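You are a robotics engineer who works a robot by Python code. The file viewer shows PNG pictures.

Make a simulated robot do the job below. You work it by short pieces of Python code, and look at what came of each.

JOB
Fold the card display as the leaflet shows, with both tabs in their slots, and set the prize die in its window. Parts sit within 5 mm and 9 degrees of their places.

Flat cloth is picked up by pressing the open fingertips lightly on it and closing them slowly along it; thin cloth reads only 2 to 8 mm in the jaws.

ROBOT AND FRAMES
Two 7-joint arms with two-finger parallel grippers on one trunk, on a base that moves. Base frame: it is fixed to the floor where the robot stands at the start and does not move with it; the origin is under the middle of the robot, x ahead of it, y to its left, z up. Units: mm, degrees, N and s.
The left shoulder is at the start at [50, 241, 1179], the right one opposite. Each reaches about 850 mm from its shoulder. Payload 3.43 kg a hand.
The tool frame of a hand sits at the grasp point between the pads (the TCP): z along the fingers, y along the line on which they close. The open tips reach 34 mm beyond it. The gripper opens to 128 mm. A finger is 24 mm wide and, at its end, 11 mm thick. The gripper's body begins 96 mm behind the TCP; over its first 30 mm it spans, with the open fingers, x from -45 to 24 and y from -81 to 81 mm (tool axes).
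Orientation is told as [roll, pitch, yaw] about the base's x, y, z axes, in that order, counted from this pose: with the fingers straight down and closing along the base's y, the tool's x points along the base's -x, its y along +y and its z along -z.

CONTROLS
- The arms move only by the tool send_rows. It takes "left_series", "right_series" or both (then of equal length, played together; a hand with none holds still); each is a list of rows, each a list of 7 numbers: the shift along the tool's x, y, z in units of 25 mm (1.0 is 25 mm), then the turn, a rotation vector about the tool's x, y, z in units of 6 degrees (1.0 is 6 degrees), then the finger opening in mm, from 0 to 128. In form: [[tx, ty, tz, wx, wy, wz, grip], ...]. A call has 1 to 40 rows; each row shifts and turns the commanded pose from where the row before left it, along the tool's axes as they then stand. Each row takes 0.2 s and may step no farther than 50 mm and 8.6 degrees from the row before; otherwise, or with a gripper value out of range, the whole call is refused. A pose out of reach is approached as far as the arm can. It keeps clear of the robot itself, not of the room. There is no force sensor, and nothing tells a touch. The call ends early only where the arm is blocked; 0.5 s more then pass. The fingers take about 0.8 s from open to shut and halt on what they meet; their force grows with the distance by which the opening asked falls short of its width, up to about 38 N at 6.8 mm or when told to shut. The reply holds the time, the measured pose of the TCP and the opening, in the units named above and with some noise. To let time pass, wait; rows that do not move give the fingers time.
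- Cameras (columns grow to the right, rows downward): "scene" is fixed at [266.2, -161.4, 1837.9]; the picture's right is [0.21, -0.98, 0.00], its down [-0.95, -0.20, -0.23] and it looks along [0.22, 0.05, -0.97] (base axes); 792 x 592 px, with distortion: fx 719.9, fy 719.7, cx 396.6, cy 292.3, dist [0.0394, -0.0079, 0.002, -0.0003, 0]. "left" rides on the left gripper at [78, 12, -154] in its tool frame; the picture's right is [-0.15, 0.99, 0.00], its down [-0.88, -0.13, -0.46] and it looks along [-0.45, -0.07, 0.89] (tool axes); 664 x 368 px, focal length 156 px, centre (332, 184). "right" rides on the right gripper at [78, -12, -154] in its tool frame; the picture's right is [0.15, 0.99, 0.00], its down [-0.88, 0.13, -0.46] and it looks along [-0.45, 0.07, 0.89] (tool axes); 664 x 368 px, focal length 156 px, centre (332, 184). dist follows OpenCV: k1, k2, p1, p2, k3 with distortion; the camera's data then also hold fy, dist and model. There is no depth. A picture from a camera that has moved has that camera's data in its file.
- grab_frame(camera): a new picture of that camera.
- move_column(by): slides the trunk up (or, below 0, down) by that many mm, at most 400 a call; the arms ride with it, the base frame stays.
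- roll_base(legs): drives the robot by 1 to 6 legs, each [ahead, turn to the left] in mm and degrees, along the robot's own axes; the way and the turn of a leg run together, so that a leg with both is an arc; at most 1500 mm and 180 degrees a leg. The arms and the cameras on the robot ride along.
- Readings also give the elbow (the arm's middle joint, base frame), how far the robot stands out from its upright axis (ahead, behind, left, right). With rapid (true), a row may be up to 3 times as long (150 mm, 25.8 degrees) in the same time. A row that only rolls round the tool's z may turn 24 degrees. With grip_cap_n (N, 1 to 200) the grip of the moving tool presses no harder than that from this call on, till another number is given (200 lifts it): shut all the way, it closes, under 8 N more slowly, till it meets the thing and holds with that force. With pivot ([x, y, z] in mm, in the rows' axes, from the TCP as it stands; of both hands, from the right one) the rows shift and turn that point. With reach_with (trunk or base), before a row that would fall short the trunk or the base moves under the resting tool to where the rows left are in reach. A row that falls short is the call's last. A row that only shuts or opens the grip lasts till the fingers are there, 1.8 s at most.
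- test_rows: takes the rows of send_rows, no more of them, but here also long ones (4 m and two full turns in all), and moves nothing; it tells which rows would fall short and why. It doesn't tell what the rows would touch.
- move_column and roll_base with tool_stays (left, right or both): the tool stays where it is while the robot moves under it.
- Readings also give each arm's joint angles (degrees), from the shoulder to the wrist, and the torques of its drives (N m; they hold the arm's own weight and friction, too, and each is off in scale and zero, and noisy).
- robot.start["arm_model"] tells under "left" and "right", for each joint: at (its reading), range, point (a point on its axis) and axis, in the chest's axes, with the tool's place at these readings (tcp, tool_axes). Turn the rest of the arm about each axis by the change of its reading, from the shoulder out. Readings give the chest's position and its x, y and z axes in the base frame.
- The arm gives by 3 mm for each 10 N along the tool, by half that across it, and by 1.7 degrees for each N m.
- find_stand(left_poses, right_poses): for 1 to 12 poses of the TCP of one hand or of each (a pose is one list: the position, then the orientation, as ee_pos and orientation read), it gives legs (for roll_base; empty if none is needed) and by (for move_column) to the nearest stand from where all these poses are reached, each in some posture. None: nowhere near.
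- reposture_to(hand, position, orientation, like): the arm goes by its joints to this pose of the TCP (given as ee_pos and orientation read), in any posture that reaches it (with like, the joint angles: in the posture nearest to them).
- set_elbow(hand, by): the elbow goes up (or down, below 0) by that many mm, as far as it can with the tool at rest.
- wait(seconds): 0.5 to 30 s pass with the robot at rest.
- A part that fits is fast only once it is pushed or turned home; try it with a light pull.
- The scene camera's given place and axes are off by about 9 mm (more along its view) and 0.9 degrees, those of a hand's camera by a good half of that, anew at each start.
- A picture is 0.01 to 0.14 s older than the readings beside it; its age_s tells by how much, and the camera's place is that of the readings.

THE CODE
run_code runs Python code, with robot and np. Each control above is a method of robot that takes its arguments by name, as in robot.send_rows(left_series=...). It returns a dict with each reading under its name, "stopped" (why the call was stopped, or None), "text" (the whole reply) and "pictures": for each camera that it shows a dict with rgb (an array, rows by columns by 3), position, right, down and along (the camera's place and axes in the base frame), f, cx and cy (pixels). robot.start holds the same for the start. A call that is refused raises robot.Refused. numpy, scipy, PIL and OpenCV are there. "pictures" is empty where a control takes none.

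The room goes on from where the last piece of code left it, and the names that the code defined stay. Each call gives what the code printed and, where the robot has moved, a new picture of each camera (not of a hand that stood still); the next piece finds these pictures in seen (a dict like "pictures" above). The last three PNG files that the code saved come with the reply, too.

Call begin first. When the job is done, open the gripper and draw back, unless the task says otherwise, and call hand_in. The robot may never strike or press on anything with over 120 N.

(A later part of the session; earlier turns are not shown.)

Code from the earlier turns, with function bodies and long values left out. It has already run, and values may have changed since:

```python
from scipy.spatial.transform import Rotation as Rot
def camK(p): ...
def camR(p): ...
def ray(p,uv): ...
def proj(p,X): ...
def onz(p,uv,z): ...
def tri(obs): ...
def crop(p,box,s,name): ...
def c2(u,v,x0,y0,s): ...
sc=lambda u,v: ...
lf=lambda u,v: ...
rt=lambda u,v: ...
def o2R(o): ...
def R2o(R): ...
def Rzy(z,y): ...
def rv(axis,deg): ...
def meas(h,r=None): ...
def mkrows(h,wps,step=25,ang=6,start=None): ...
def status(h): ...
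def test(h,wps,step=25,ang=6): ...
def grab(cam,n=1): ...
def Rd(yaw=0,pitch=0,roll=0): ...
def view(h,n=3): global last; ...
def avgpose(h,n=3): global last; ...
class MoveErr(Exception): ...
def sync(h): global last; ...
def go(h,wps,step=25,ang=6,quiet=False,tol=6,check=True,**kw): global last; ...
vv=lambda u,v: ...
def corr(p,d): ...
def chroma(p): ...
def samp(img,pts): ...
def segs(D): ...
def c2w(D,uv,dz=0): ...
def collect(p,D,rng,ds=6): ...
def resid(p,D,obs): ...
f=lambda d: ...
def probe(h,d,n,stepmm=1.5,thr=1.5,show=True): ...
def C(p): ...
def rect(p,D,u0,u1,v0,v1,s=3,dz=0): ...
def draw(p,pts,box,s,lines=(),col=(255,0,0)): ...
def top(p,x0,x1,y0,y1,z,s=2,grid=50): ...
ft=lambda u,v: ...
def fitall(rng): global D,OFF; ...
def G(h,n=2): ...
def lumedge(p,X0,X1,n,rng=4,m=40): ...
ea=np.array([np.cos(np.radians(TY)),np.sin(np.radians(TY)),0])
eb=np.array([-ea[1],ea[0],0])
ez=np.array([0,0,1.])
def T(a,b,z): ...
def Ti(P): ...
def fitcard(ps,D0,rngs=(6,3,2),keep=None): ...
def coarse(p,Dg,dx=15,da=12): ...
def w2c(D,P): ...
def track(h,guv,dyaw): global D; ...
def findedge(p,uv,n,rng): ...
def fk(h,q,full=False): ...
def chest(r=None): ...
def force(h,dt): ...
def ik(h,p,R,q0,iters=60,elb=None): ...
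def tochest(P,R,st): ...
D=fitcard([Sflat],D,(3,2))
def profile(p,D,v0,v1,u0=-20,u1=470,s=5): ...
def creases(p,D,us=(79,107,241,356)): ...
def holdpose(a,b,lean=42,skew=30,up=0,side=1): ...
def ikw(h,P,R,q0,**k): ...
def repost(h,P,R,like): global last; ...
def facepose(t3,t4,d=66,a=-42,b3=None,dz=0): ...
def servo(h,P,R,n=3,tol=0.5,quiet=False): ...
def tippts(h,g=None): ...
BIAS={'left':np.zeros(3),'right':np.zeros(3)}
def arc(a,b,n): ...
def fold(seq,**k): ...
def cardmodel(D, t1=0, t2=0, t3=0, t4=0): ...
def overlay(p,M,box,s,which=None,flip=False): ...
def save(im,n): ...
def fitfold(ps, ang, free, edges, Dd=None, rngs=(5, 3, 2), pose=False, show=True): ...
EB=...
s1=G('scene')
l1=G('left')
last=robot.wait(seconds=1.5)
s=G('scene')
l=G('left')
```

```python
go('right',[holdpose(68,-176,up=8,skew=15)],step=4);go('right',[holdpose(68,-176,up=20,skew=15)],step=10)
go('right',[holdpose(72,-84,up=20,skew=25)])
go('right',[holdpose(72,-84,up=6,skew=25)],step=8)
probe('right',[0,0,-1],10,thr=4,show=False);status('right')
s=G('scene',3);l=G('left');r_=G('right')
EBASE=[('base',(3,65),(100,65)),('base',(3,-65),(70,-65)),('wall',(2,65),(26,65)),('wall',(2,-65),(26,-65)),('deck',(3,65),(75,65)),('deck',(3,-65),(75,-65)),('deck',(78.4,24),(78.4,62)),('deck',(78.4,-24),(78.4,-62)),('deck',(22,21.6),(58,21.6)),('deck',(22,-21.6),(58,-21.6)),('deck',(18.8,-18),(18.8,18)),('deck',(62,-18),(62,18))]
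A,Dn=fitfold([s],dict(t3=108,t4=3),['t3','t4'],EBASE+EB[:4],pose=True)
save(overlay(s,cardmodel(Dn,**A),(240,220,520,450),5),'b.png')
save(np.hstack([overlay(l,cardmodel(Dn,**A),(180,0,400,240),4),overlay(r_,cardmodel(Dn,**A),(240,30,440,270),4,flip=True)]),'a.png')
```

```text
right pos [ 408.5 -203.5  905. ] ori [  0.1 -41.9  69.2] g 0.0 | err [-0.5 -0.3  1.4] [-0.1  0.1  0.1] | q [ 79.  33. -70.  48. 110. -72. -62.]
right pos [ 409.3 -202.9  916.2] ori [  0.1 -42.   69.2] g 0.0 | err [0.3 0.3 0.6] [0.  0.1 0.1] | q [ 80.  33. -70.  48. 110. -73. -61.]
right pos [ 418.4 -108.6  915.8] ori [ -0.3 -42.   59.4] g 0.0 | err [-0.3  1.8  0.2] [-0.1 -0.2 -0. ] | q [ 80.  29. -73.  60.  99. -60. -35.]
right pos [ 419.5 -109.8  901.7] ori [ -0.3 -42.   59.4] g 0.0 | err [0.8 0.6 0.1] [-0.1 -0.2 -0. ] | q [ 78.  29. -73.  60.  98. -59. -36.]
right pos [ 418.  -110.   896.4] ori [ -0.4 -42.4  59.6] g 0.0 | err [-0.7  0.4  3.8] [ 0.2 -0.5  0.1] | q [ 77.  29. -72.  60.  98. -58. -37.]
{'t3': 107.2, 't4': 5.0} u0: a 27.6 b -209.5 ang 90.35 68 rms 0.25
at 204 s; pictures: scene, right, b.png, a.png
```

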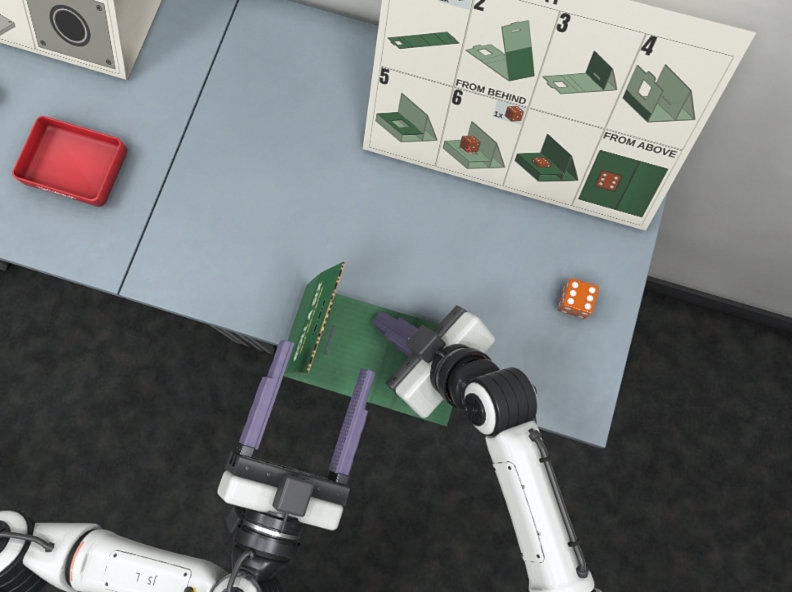

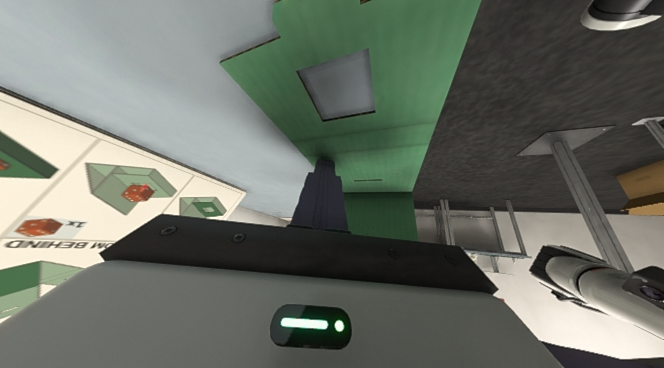

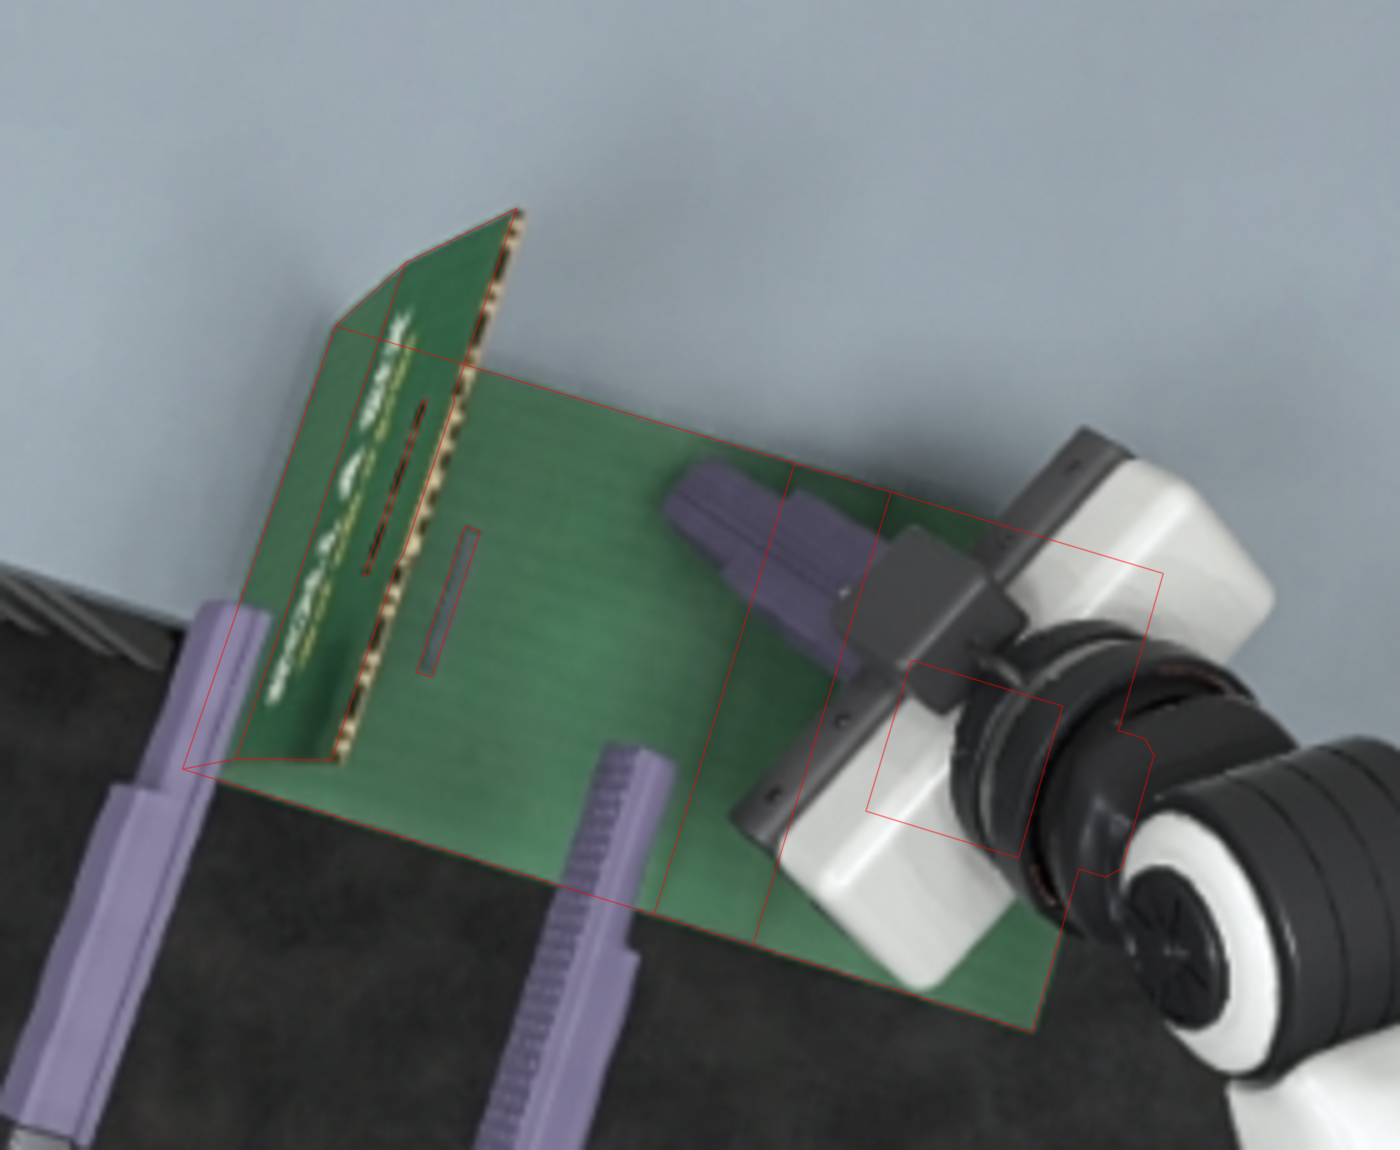

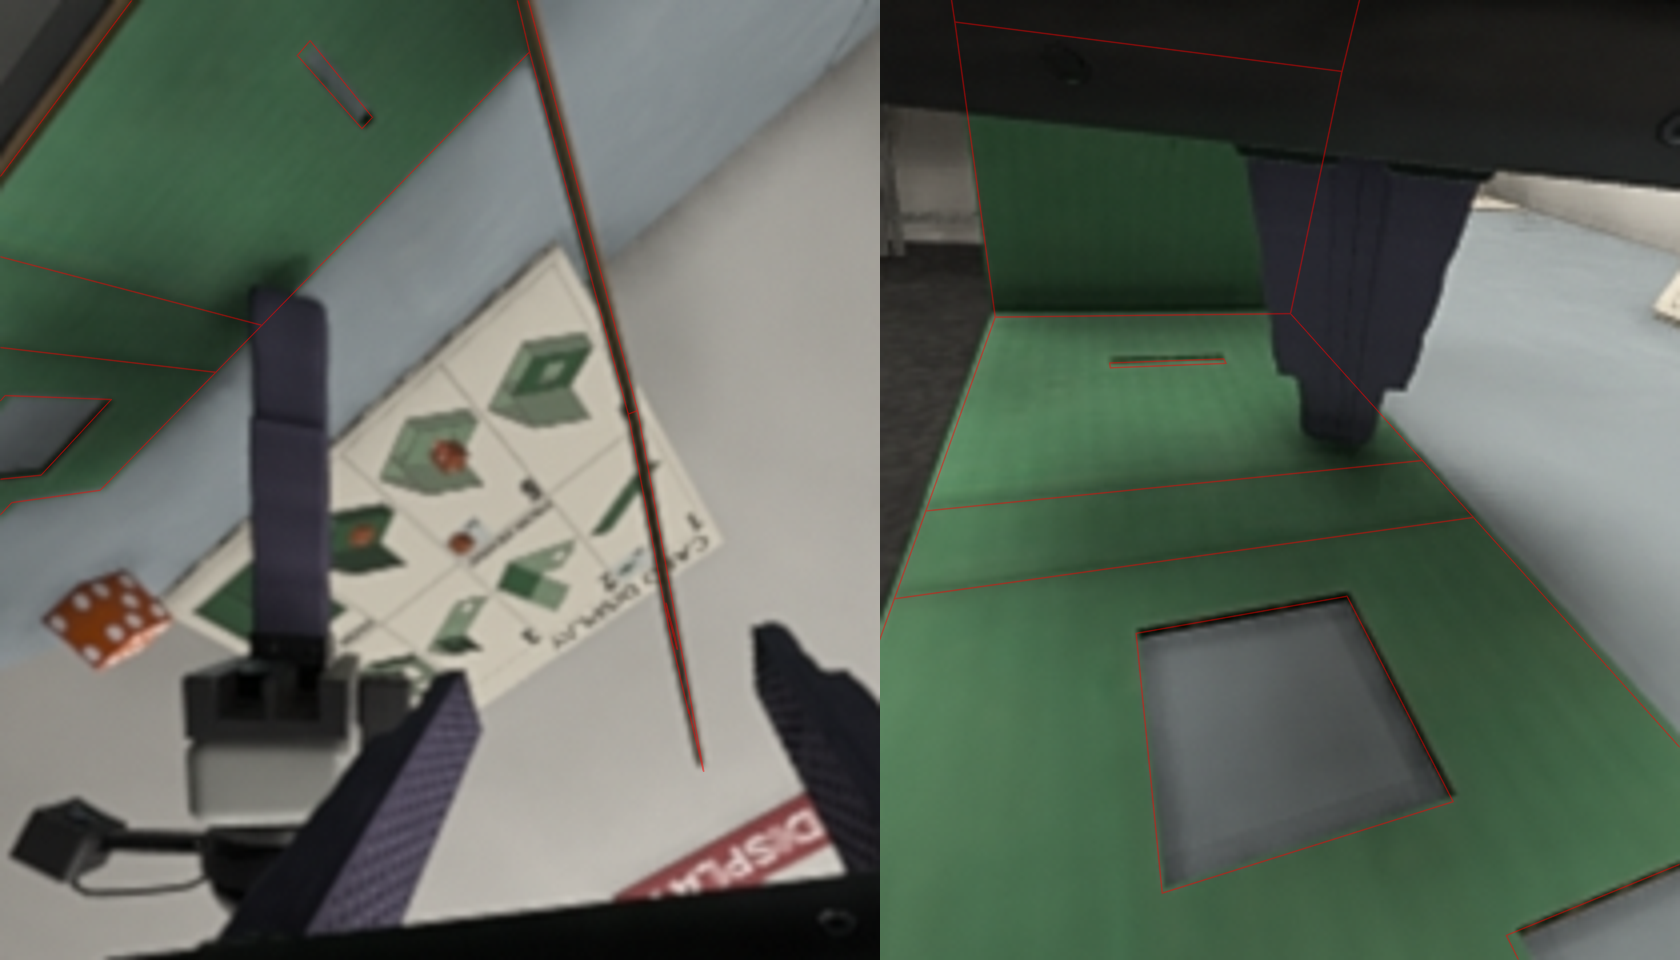

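```python
D=Dn
def facepose(t3,t4,d=76,a=70,dz=0,db=0,da=0):
    M=cardmodel(D,t3=t3,t4=t4);f=M['face'];P=f(d,a);x=f(0,a)-f(1,a);z=f(d,a-1)-P
    return P+dz*ez+db*eb+da*ea,np.column_stack([x,np.cross(z,x),z])
DG=76;AG=70
fold(arc((115,1),(107.2,5),4))
go('left',[(None,None,20)],quiet=True);go('left',[(None,None,0)],grip_cap_n=30,quiet=True);last=robot.wait(seconds=0.8);status('left')
P,R=meas('left');Pm,Rm=facepose(107.2,5,d=0,a=0);DG=-(P-Pm)@Rm[:,0];AG=-(P-Pm)@Rm[:,2];print('d',DG,'n',(P-Pm)@Rm[:,1],'v',AG,np.degrees(Rot.from_matrix(Rm.T@R).as_rotvec()))
fold(arc((107.2,5),(95,35),8))
fold(arc((95,35),(95,75),10))
s=G('scene');save(overlay(s,cardmodel(D,t3=95,t4=75),(240,220,520,520),4),'b.png')
```

```text
[107.2   5. ] T-err [ 0.5 -2.6 -1. ] [ 0.2 -0.3 -0.2] q [ 60.  12. -74. 108. -24. -83.  51.] tq [14.02 -3.35  5.67  3.41 -1.14  0.22  0.29] g 90.1
left pos [ 321.4  -29.2 1039.4] ori [ 90.6 -67.6 -96.2] g 2.4 | err [ 0.5 -2.8 -0.8] [ 0.2 -0.2 -0.2] | q [ 60.  11. -74. 108. -24. -83.  51.]
d 76.09839447888326 n -2.923258038720668 v 69.16149653225857 [ 0.1 -0.3  0.2]
[95. 35.] T-err [ 1.6 -2.6  0.3] [-0.4 -0.2 -0.2] q [ 65.  13. -79. 108. -22. -84.  39.] tq [13.75 -1.24  5.25  1.11 -0.95 -0.72  0.02] g 2.4
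[95. 75.] T-err [-0.3 -2.1 -0.1] [ 0.4 -0.2 -0.2] q [ 72.   9. -95. 101. -19. -88.  13.] tq [13.99 -1.04  5.8   1.08 -0.36 -0.83  0.2 ] g 2.4
at 214 s; pictures: scene, left, b.png
```

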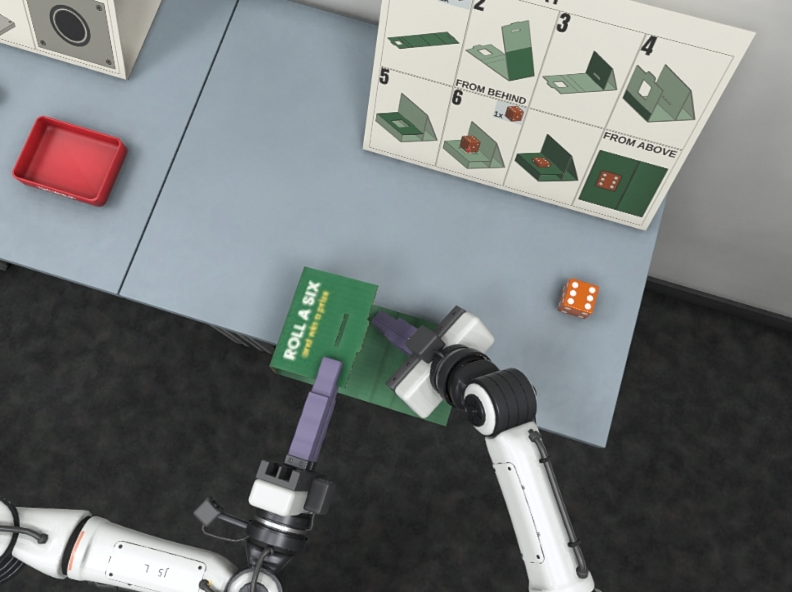

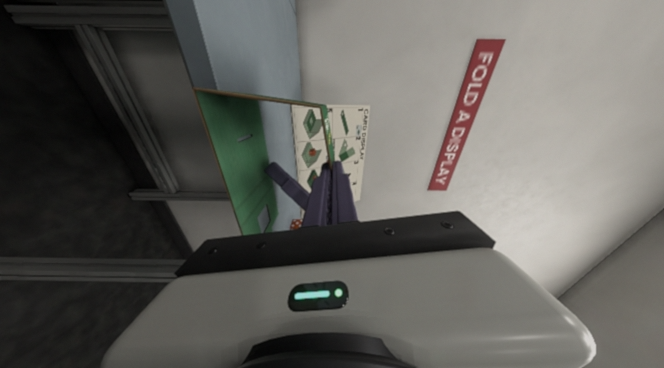

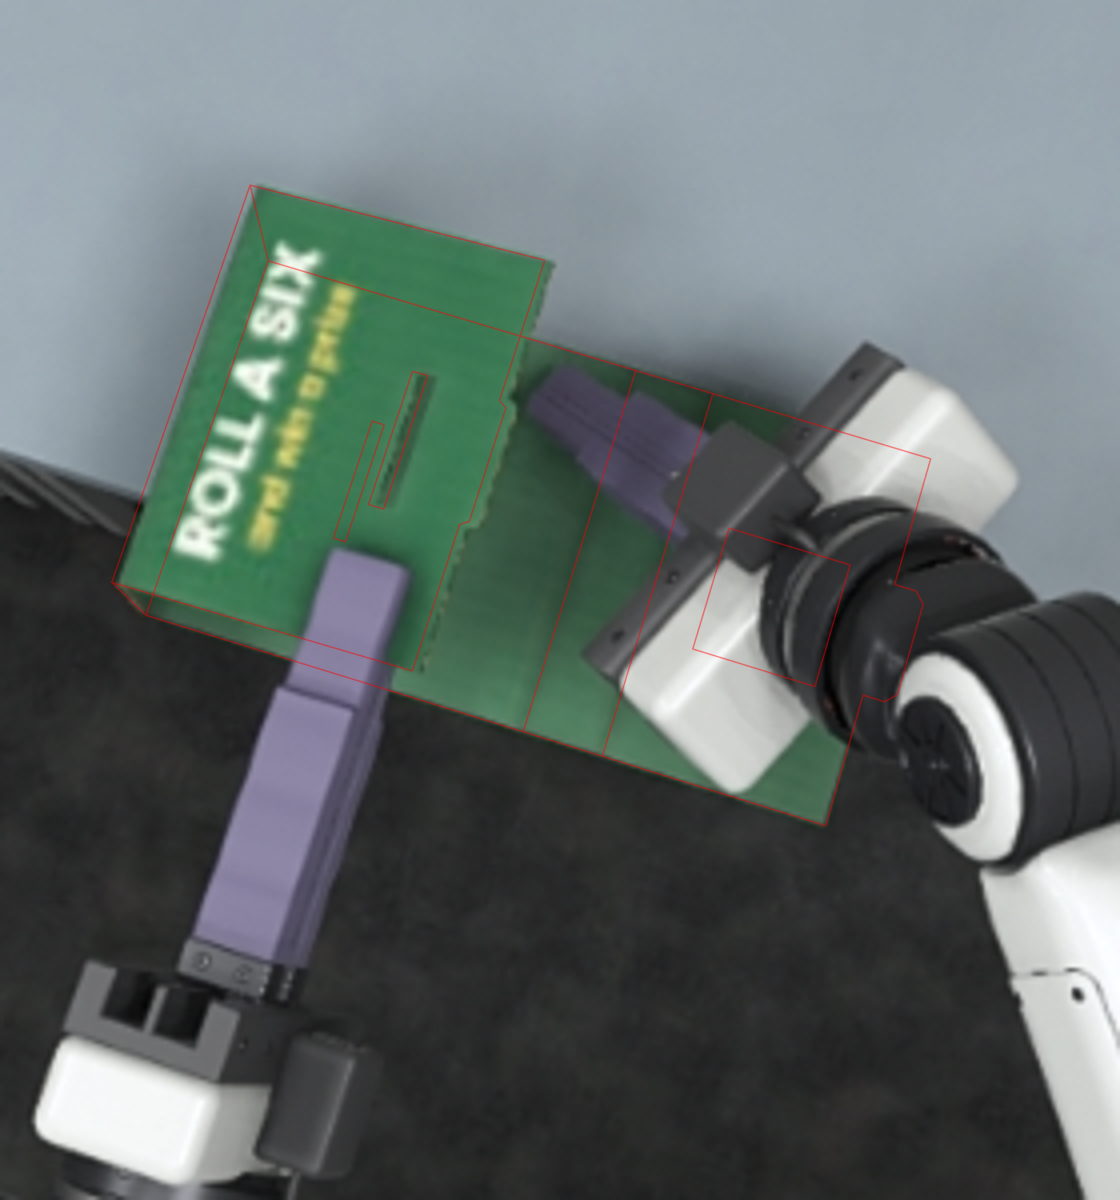

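```python
BIAS['left']=BIAS['left']+2*eb
fold(arc((95,75),(95,115),10))
fold(arc((95,115),(99,142),8))
fold(arc((99,142),(108,151.2),6))
def look3(A,boxs=(260,260,420,420),boxr=(300,130,440,230)):
    global s,l,r_
    s=G('scene');l=G('left');r_=G('right');M=cardmodel(D,**A)
    save(np.hstack([overlay(s,M,boxs,6),overlay(l,M,(250,100,390,260),6)]),'b.png')
    save(np.vstack([overlay(r_,M,boxr,8,flip=True),draw(r_,[],boxr,8)[::-1,::-1]]),'a.png')
look3(dict(t3=108,t4=151.2),boxr=(310,150,440,220))
```

```text
[ 95. 115.] T-err [-0.3  0.3 -1.1] [ 0.6 -0.2 -0.3] q [  77.    8. -109.   98.  -17.  -89.  -12.] tq [13.77 -0.15  5.19  0.29 -0.26 -0.89  0.39] g 2.4
[ 99. 142.] T-err [0.  1.  0.9] [ 0.4  0.1 -0.3] q [  82.    8. -121.   98.  -13.  -90.  -32.] tq [13.93 -0.47  4.45 -0.32 -0.18 -0.67  0.28] g 2.4
[108.  151.2] T-err [ 0.  -0.   0.3] [ 0.1  0.1 -0.5] q [  85.    5. -126.   97.  -11.  -91.  -44.] tq [14.49  0.27  4.41 -0.48 -0.02 -0.91  0.29] g 2.4
at 219 s; pictures: scene, left, b.png, a.png
```

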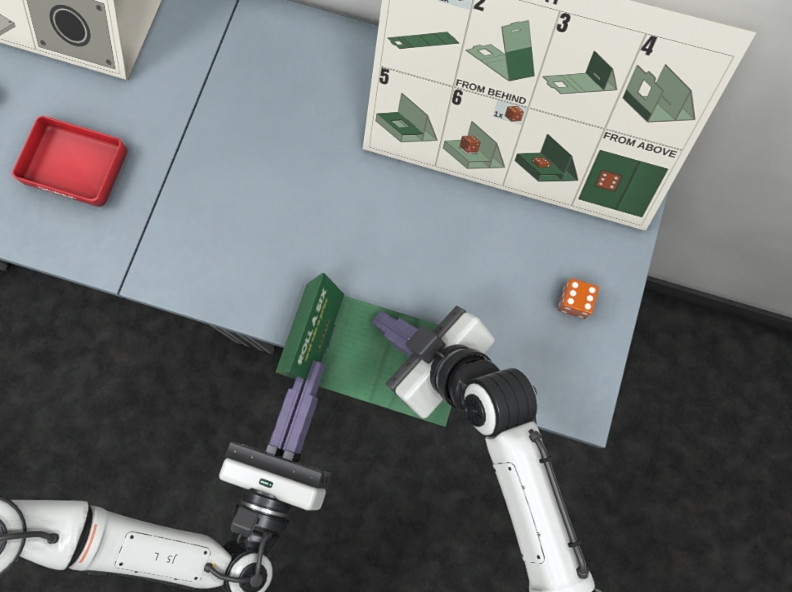

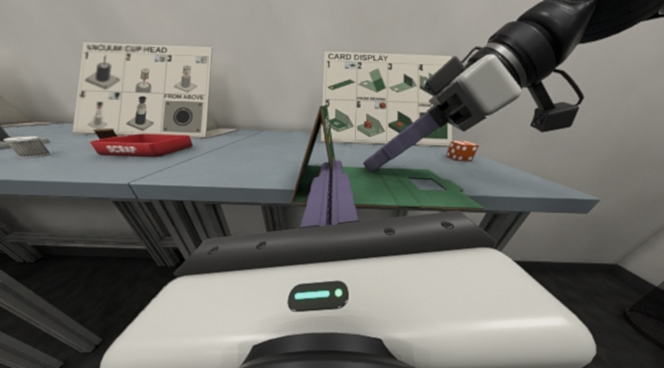

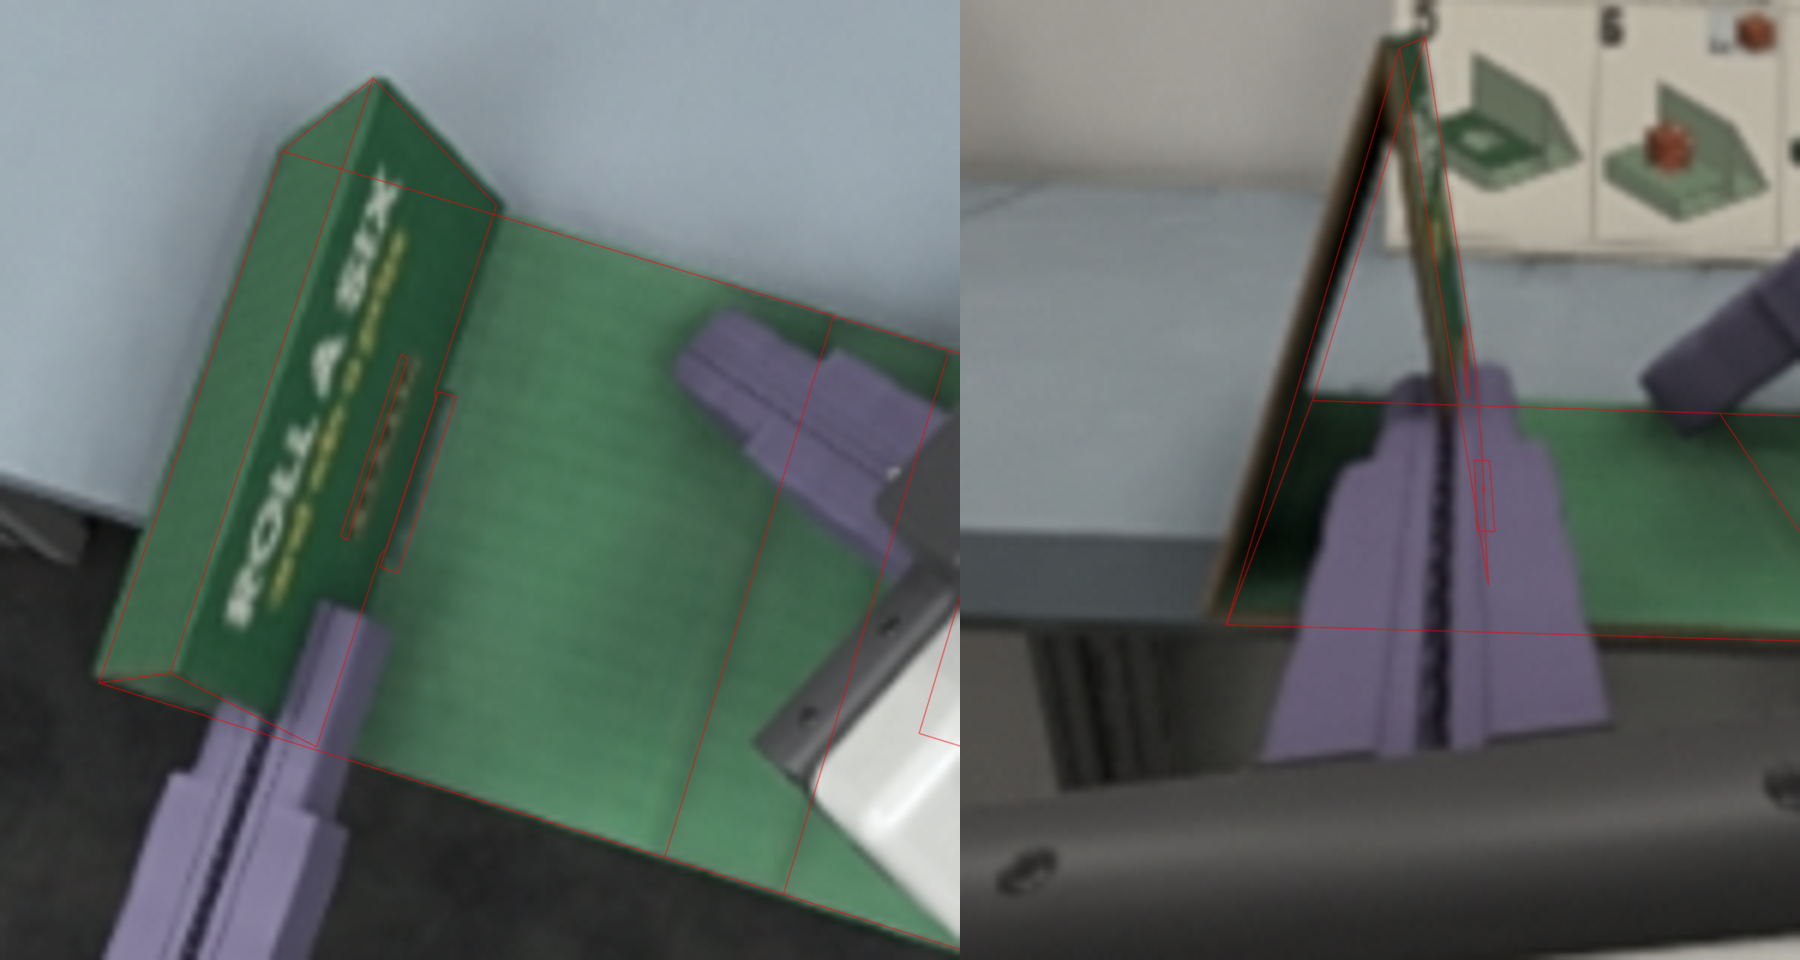

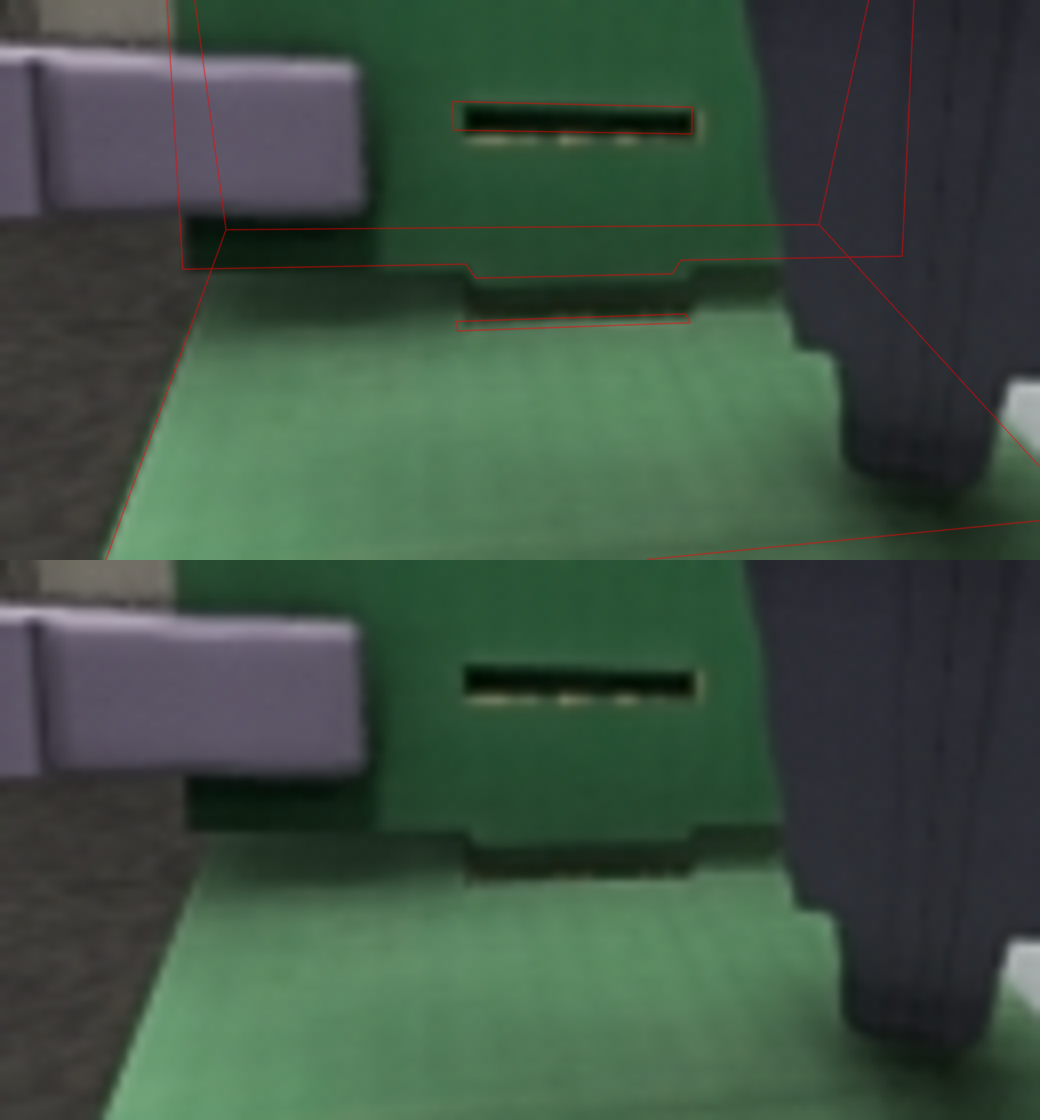

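```python
fold(arc((108,151.2),(115,151.2),7))
look3(dict(t3=115,t4=151.2),boxr=(310,150,440,220))
```

```text
[115.  151.2] T-err [-0.4  0.5  1.1] [ 0.2  0.1 -0.3] q [  86.    3. -128.   96.   -8.  -91.  -49.] tq [13.73  1.27  3.6  -0.88 -0.18 -1.11  0.43] g 2.4
at 221 s; pictures: scene, left, b.png, a.png
```

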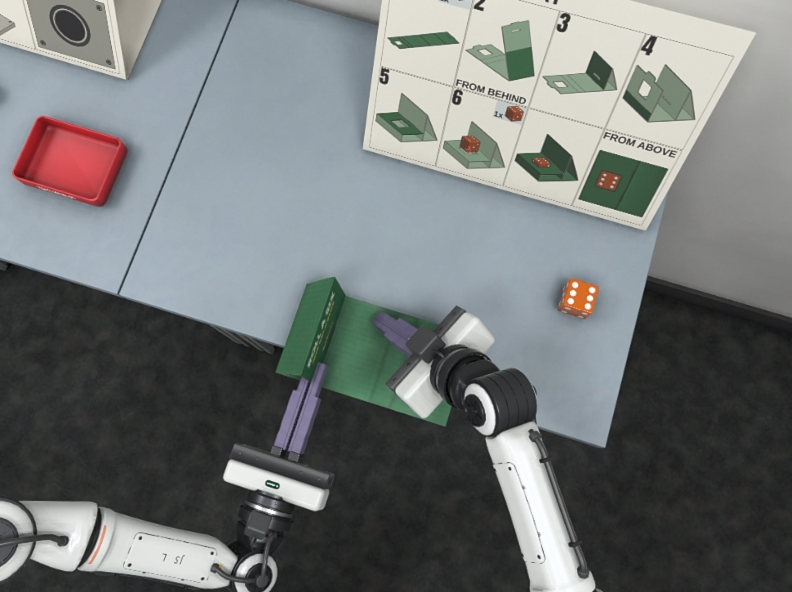

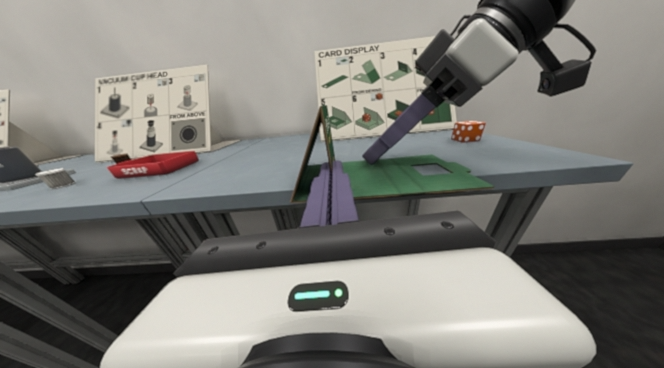

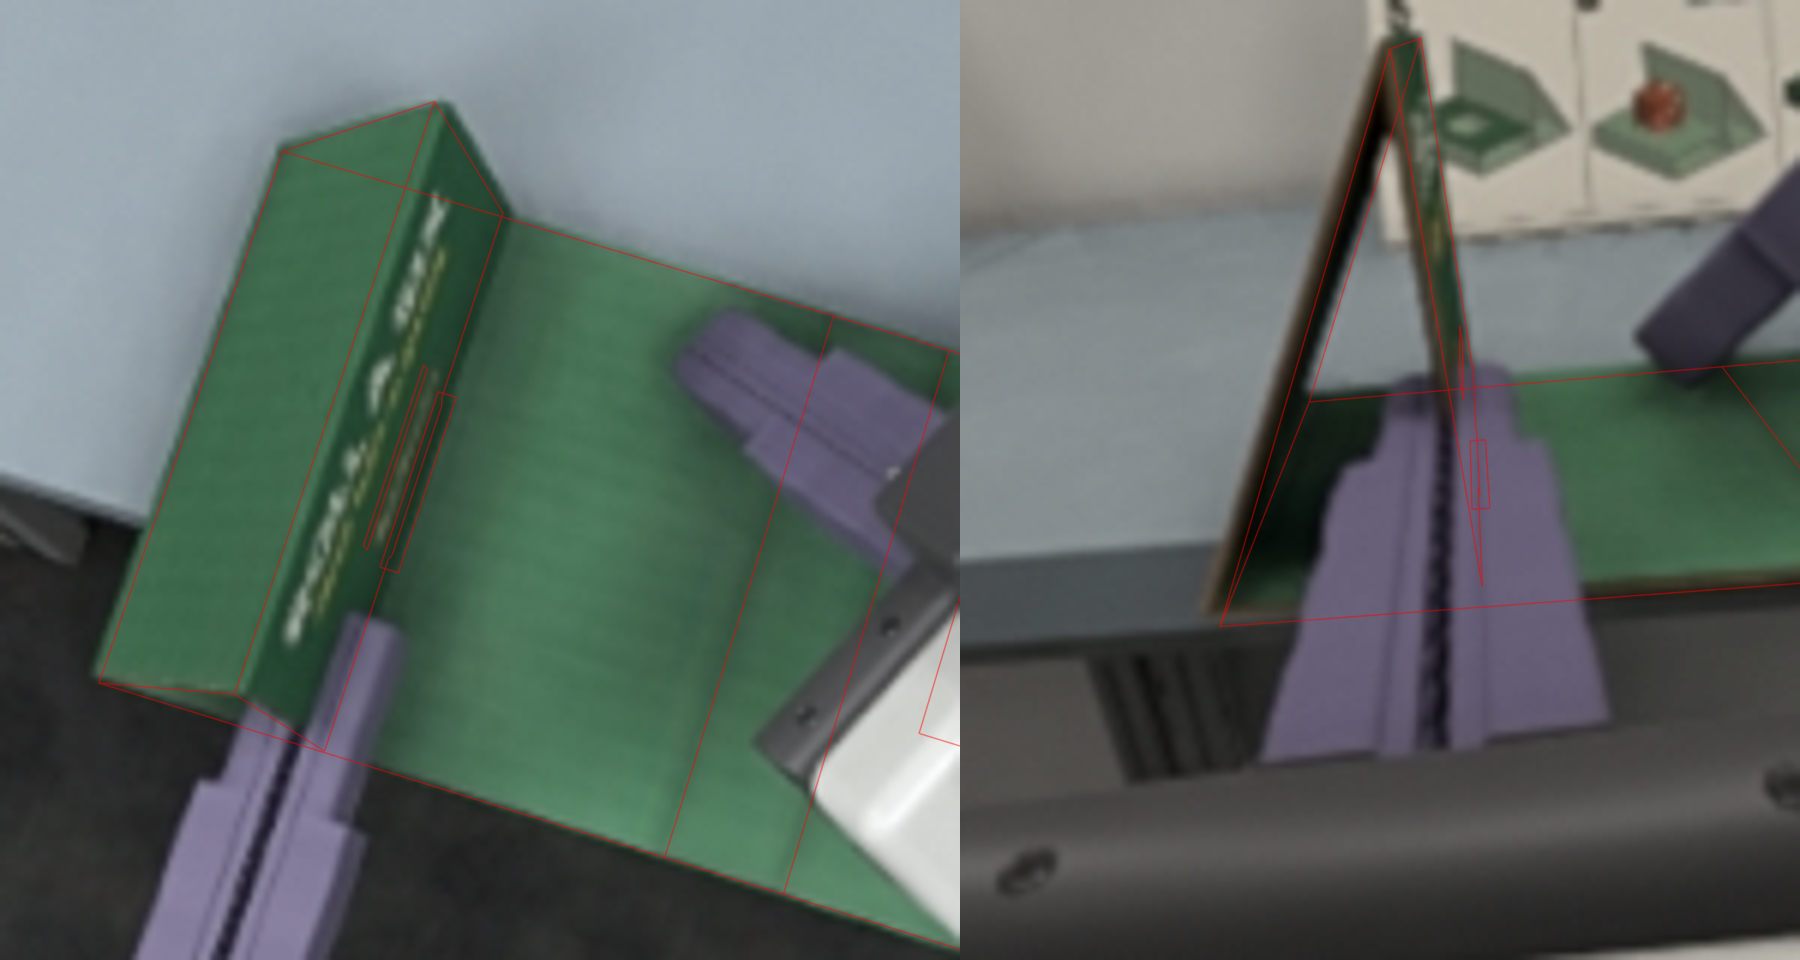

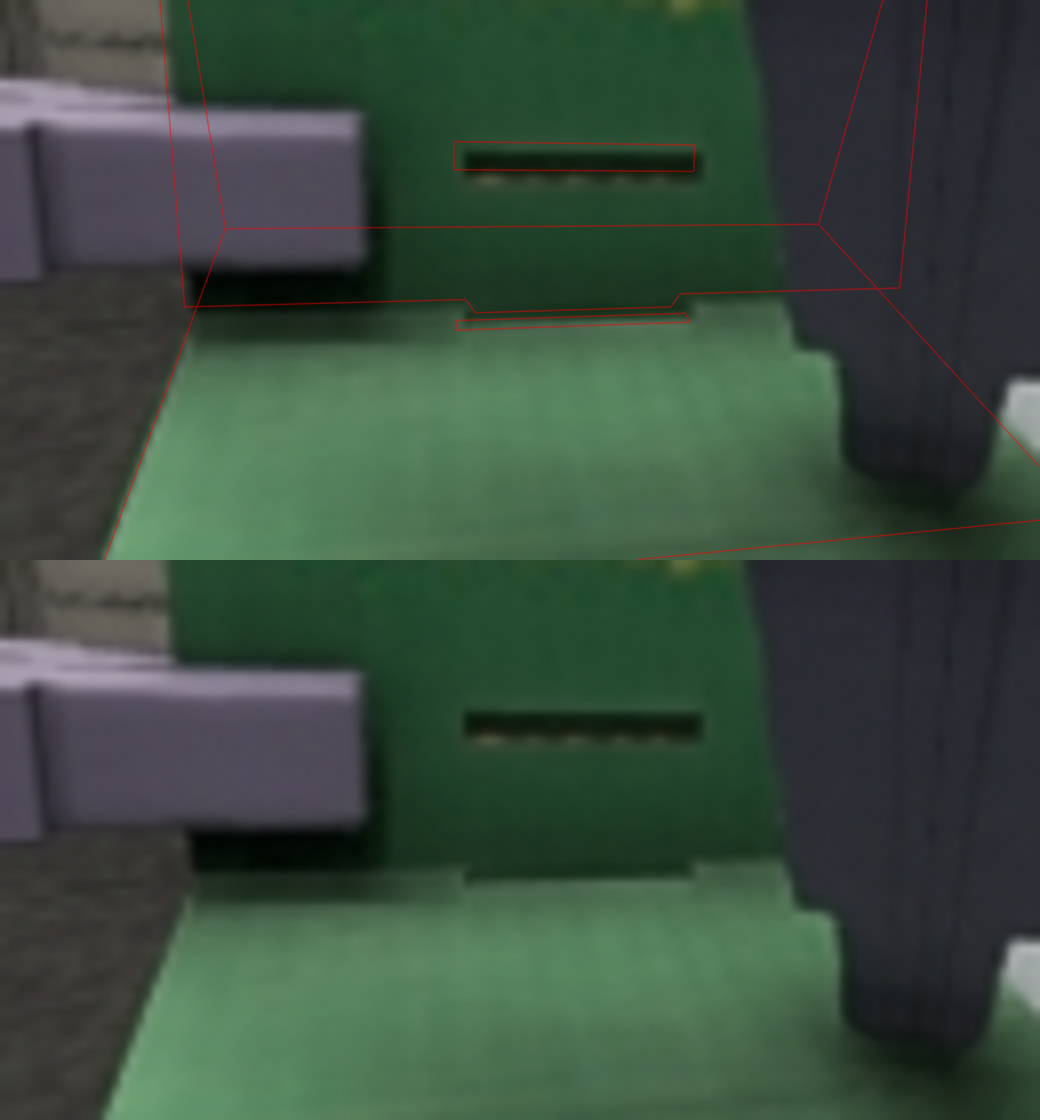

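```python
ims=[]
for t3 in (116,117,118):
    fold([(t3,151.2)],db=0.5);print('   z',meas('left')[0][2])
    r_=G('right');ims.append(draw(r_,[],(325,165,430,205),12)[::-1,::-1])
save(np.vstack(ims),'a.png')
```

```text
[116.  151.2] T-err [ 0.1 -0.4 -0.8] [ 0.2 -0.  -0.4] q [  86.    3. -128.   96.   -8.  -91.  -50.] tq [14.17  0.53  3.68 -0.69  0.17 -0.92  0.38] g 2.4
   z 886.8
[117.  151.2] T-err [-0.  -0.5 -0.1] [ 0.4 -0.  -0.4] q [  86.    3. -129.   96.   -8.  -91.  -51.] tq [13.39  1.15  3.86 -0.24  0.29 -0.92  0.29] g 2.4
   z 886.6
[118.  151.2] T-err [ 0.1 -0.1  0.8] [-0.2  0.  -0.5] q [  86.    3. -129.   96.   -8.  -91.  -51.] tq [13.36  0.09  2.97 -0.86  0.51 -0.47  0.17] g 2.4
   z 886.5
at 223 s; pictures: scene, a.png
```

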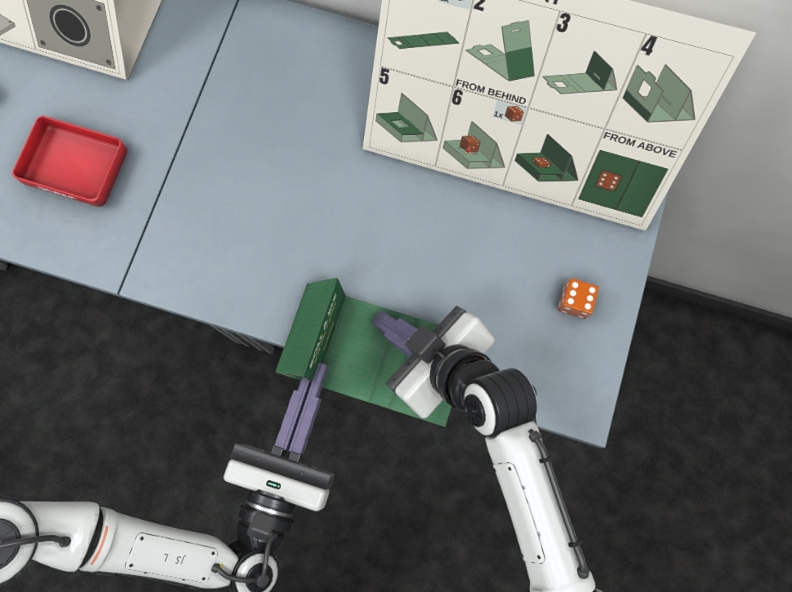

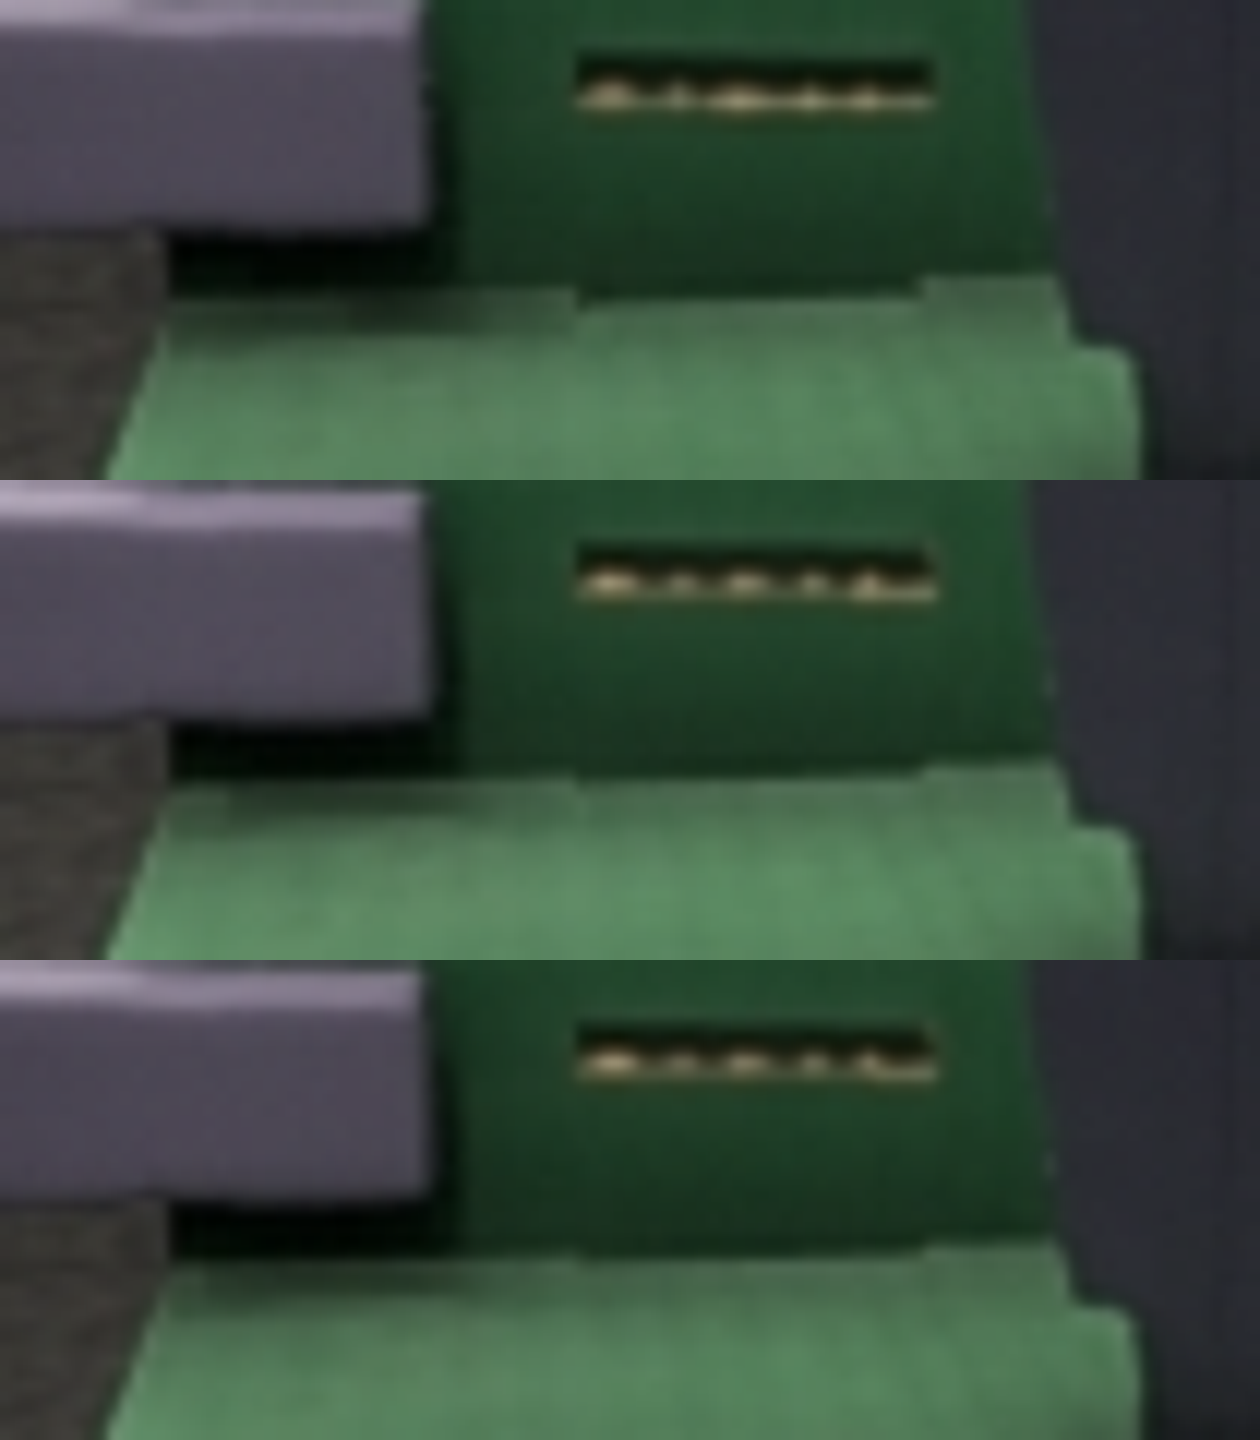

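```python
ims=[]
for dz in (0,-1,-2):
    fold([(118.8,151.2)],db=0.5,dz=dz);print('   z',meas('left')[0][2],last['right_joint torques'])
    r_=G('right');ims.append(draw(r_,[],(325,165,430,205),12)[::-1,::-1])
save(np.vstack(ims),'a.png')
```

```text
[118.8 151.2] T-err [1.  0.2 0.9] [ 0.1 -0.3 -0.2] q [  86.    2. -129.   95.   -8.  -91.  -52.] tq [12.91  0.53  3.27 -0.74  0.51 -0.5   0.24] g 2.4
   z 885.8 [10.23, 1.44, 2.26, 1.34, 0.01, -0.21, 0.07]
[118.8 151.2] T-err [1.  0.2 1.9] [ 0.2 -0.4 -0.5] q [  85.    3. -128.   95.   -9.  -91.  -53.] tq [11.74 -0.23  3.08 -1.02  0.44 -0.34  0.22] g 2.4
   z 885.8 [10.12, 0.76, 2.24, 1.21, 0.02, -0.28, 0.05]
[118.8 151.2] T-err [0.9 0.2 2.7] [ 0.2 -0.6 -0.3] q [  85.    3. -128.   95.  -10.  -91.  -53.] tq [11.35 -0.04  2.35 -0.78  0.77 -0.07  0.23] g 2.4
   z 885.6 [10.07, 1.14, 2.19, 1.31, 0.06, -0.34, 0.05]
at 224 s; pictures: scene, left, a.png
```

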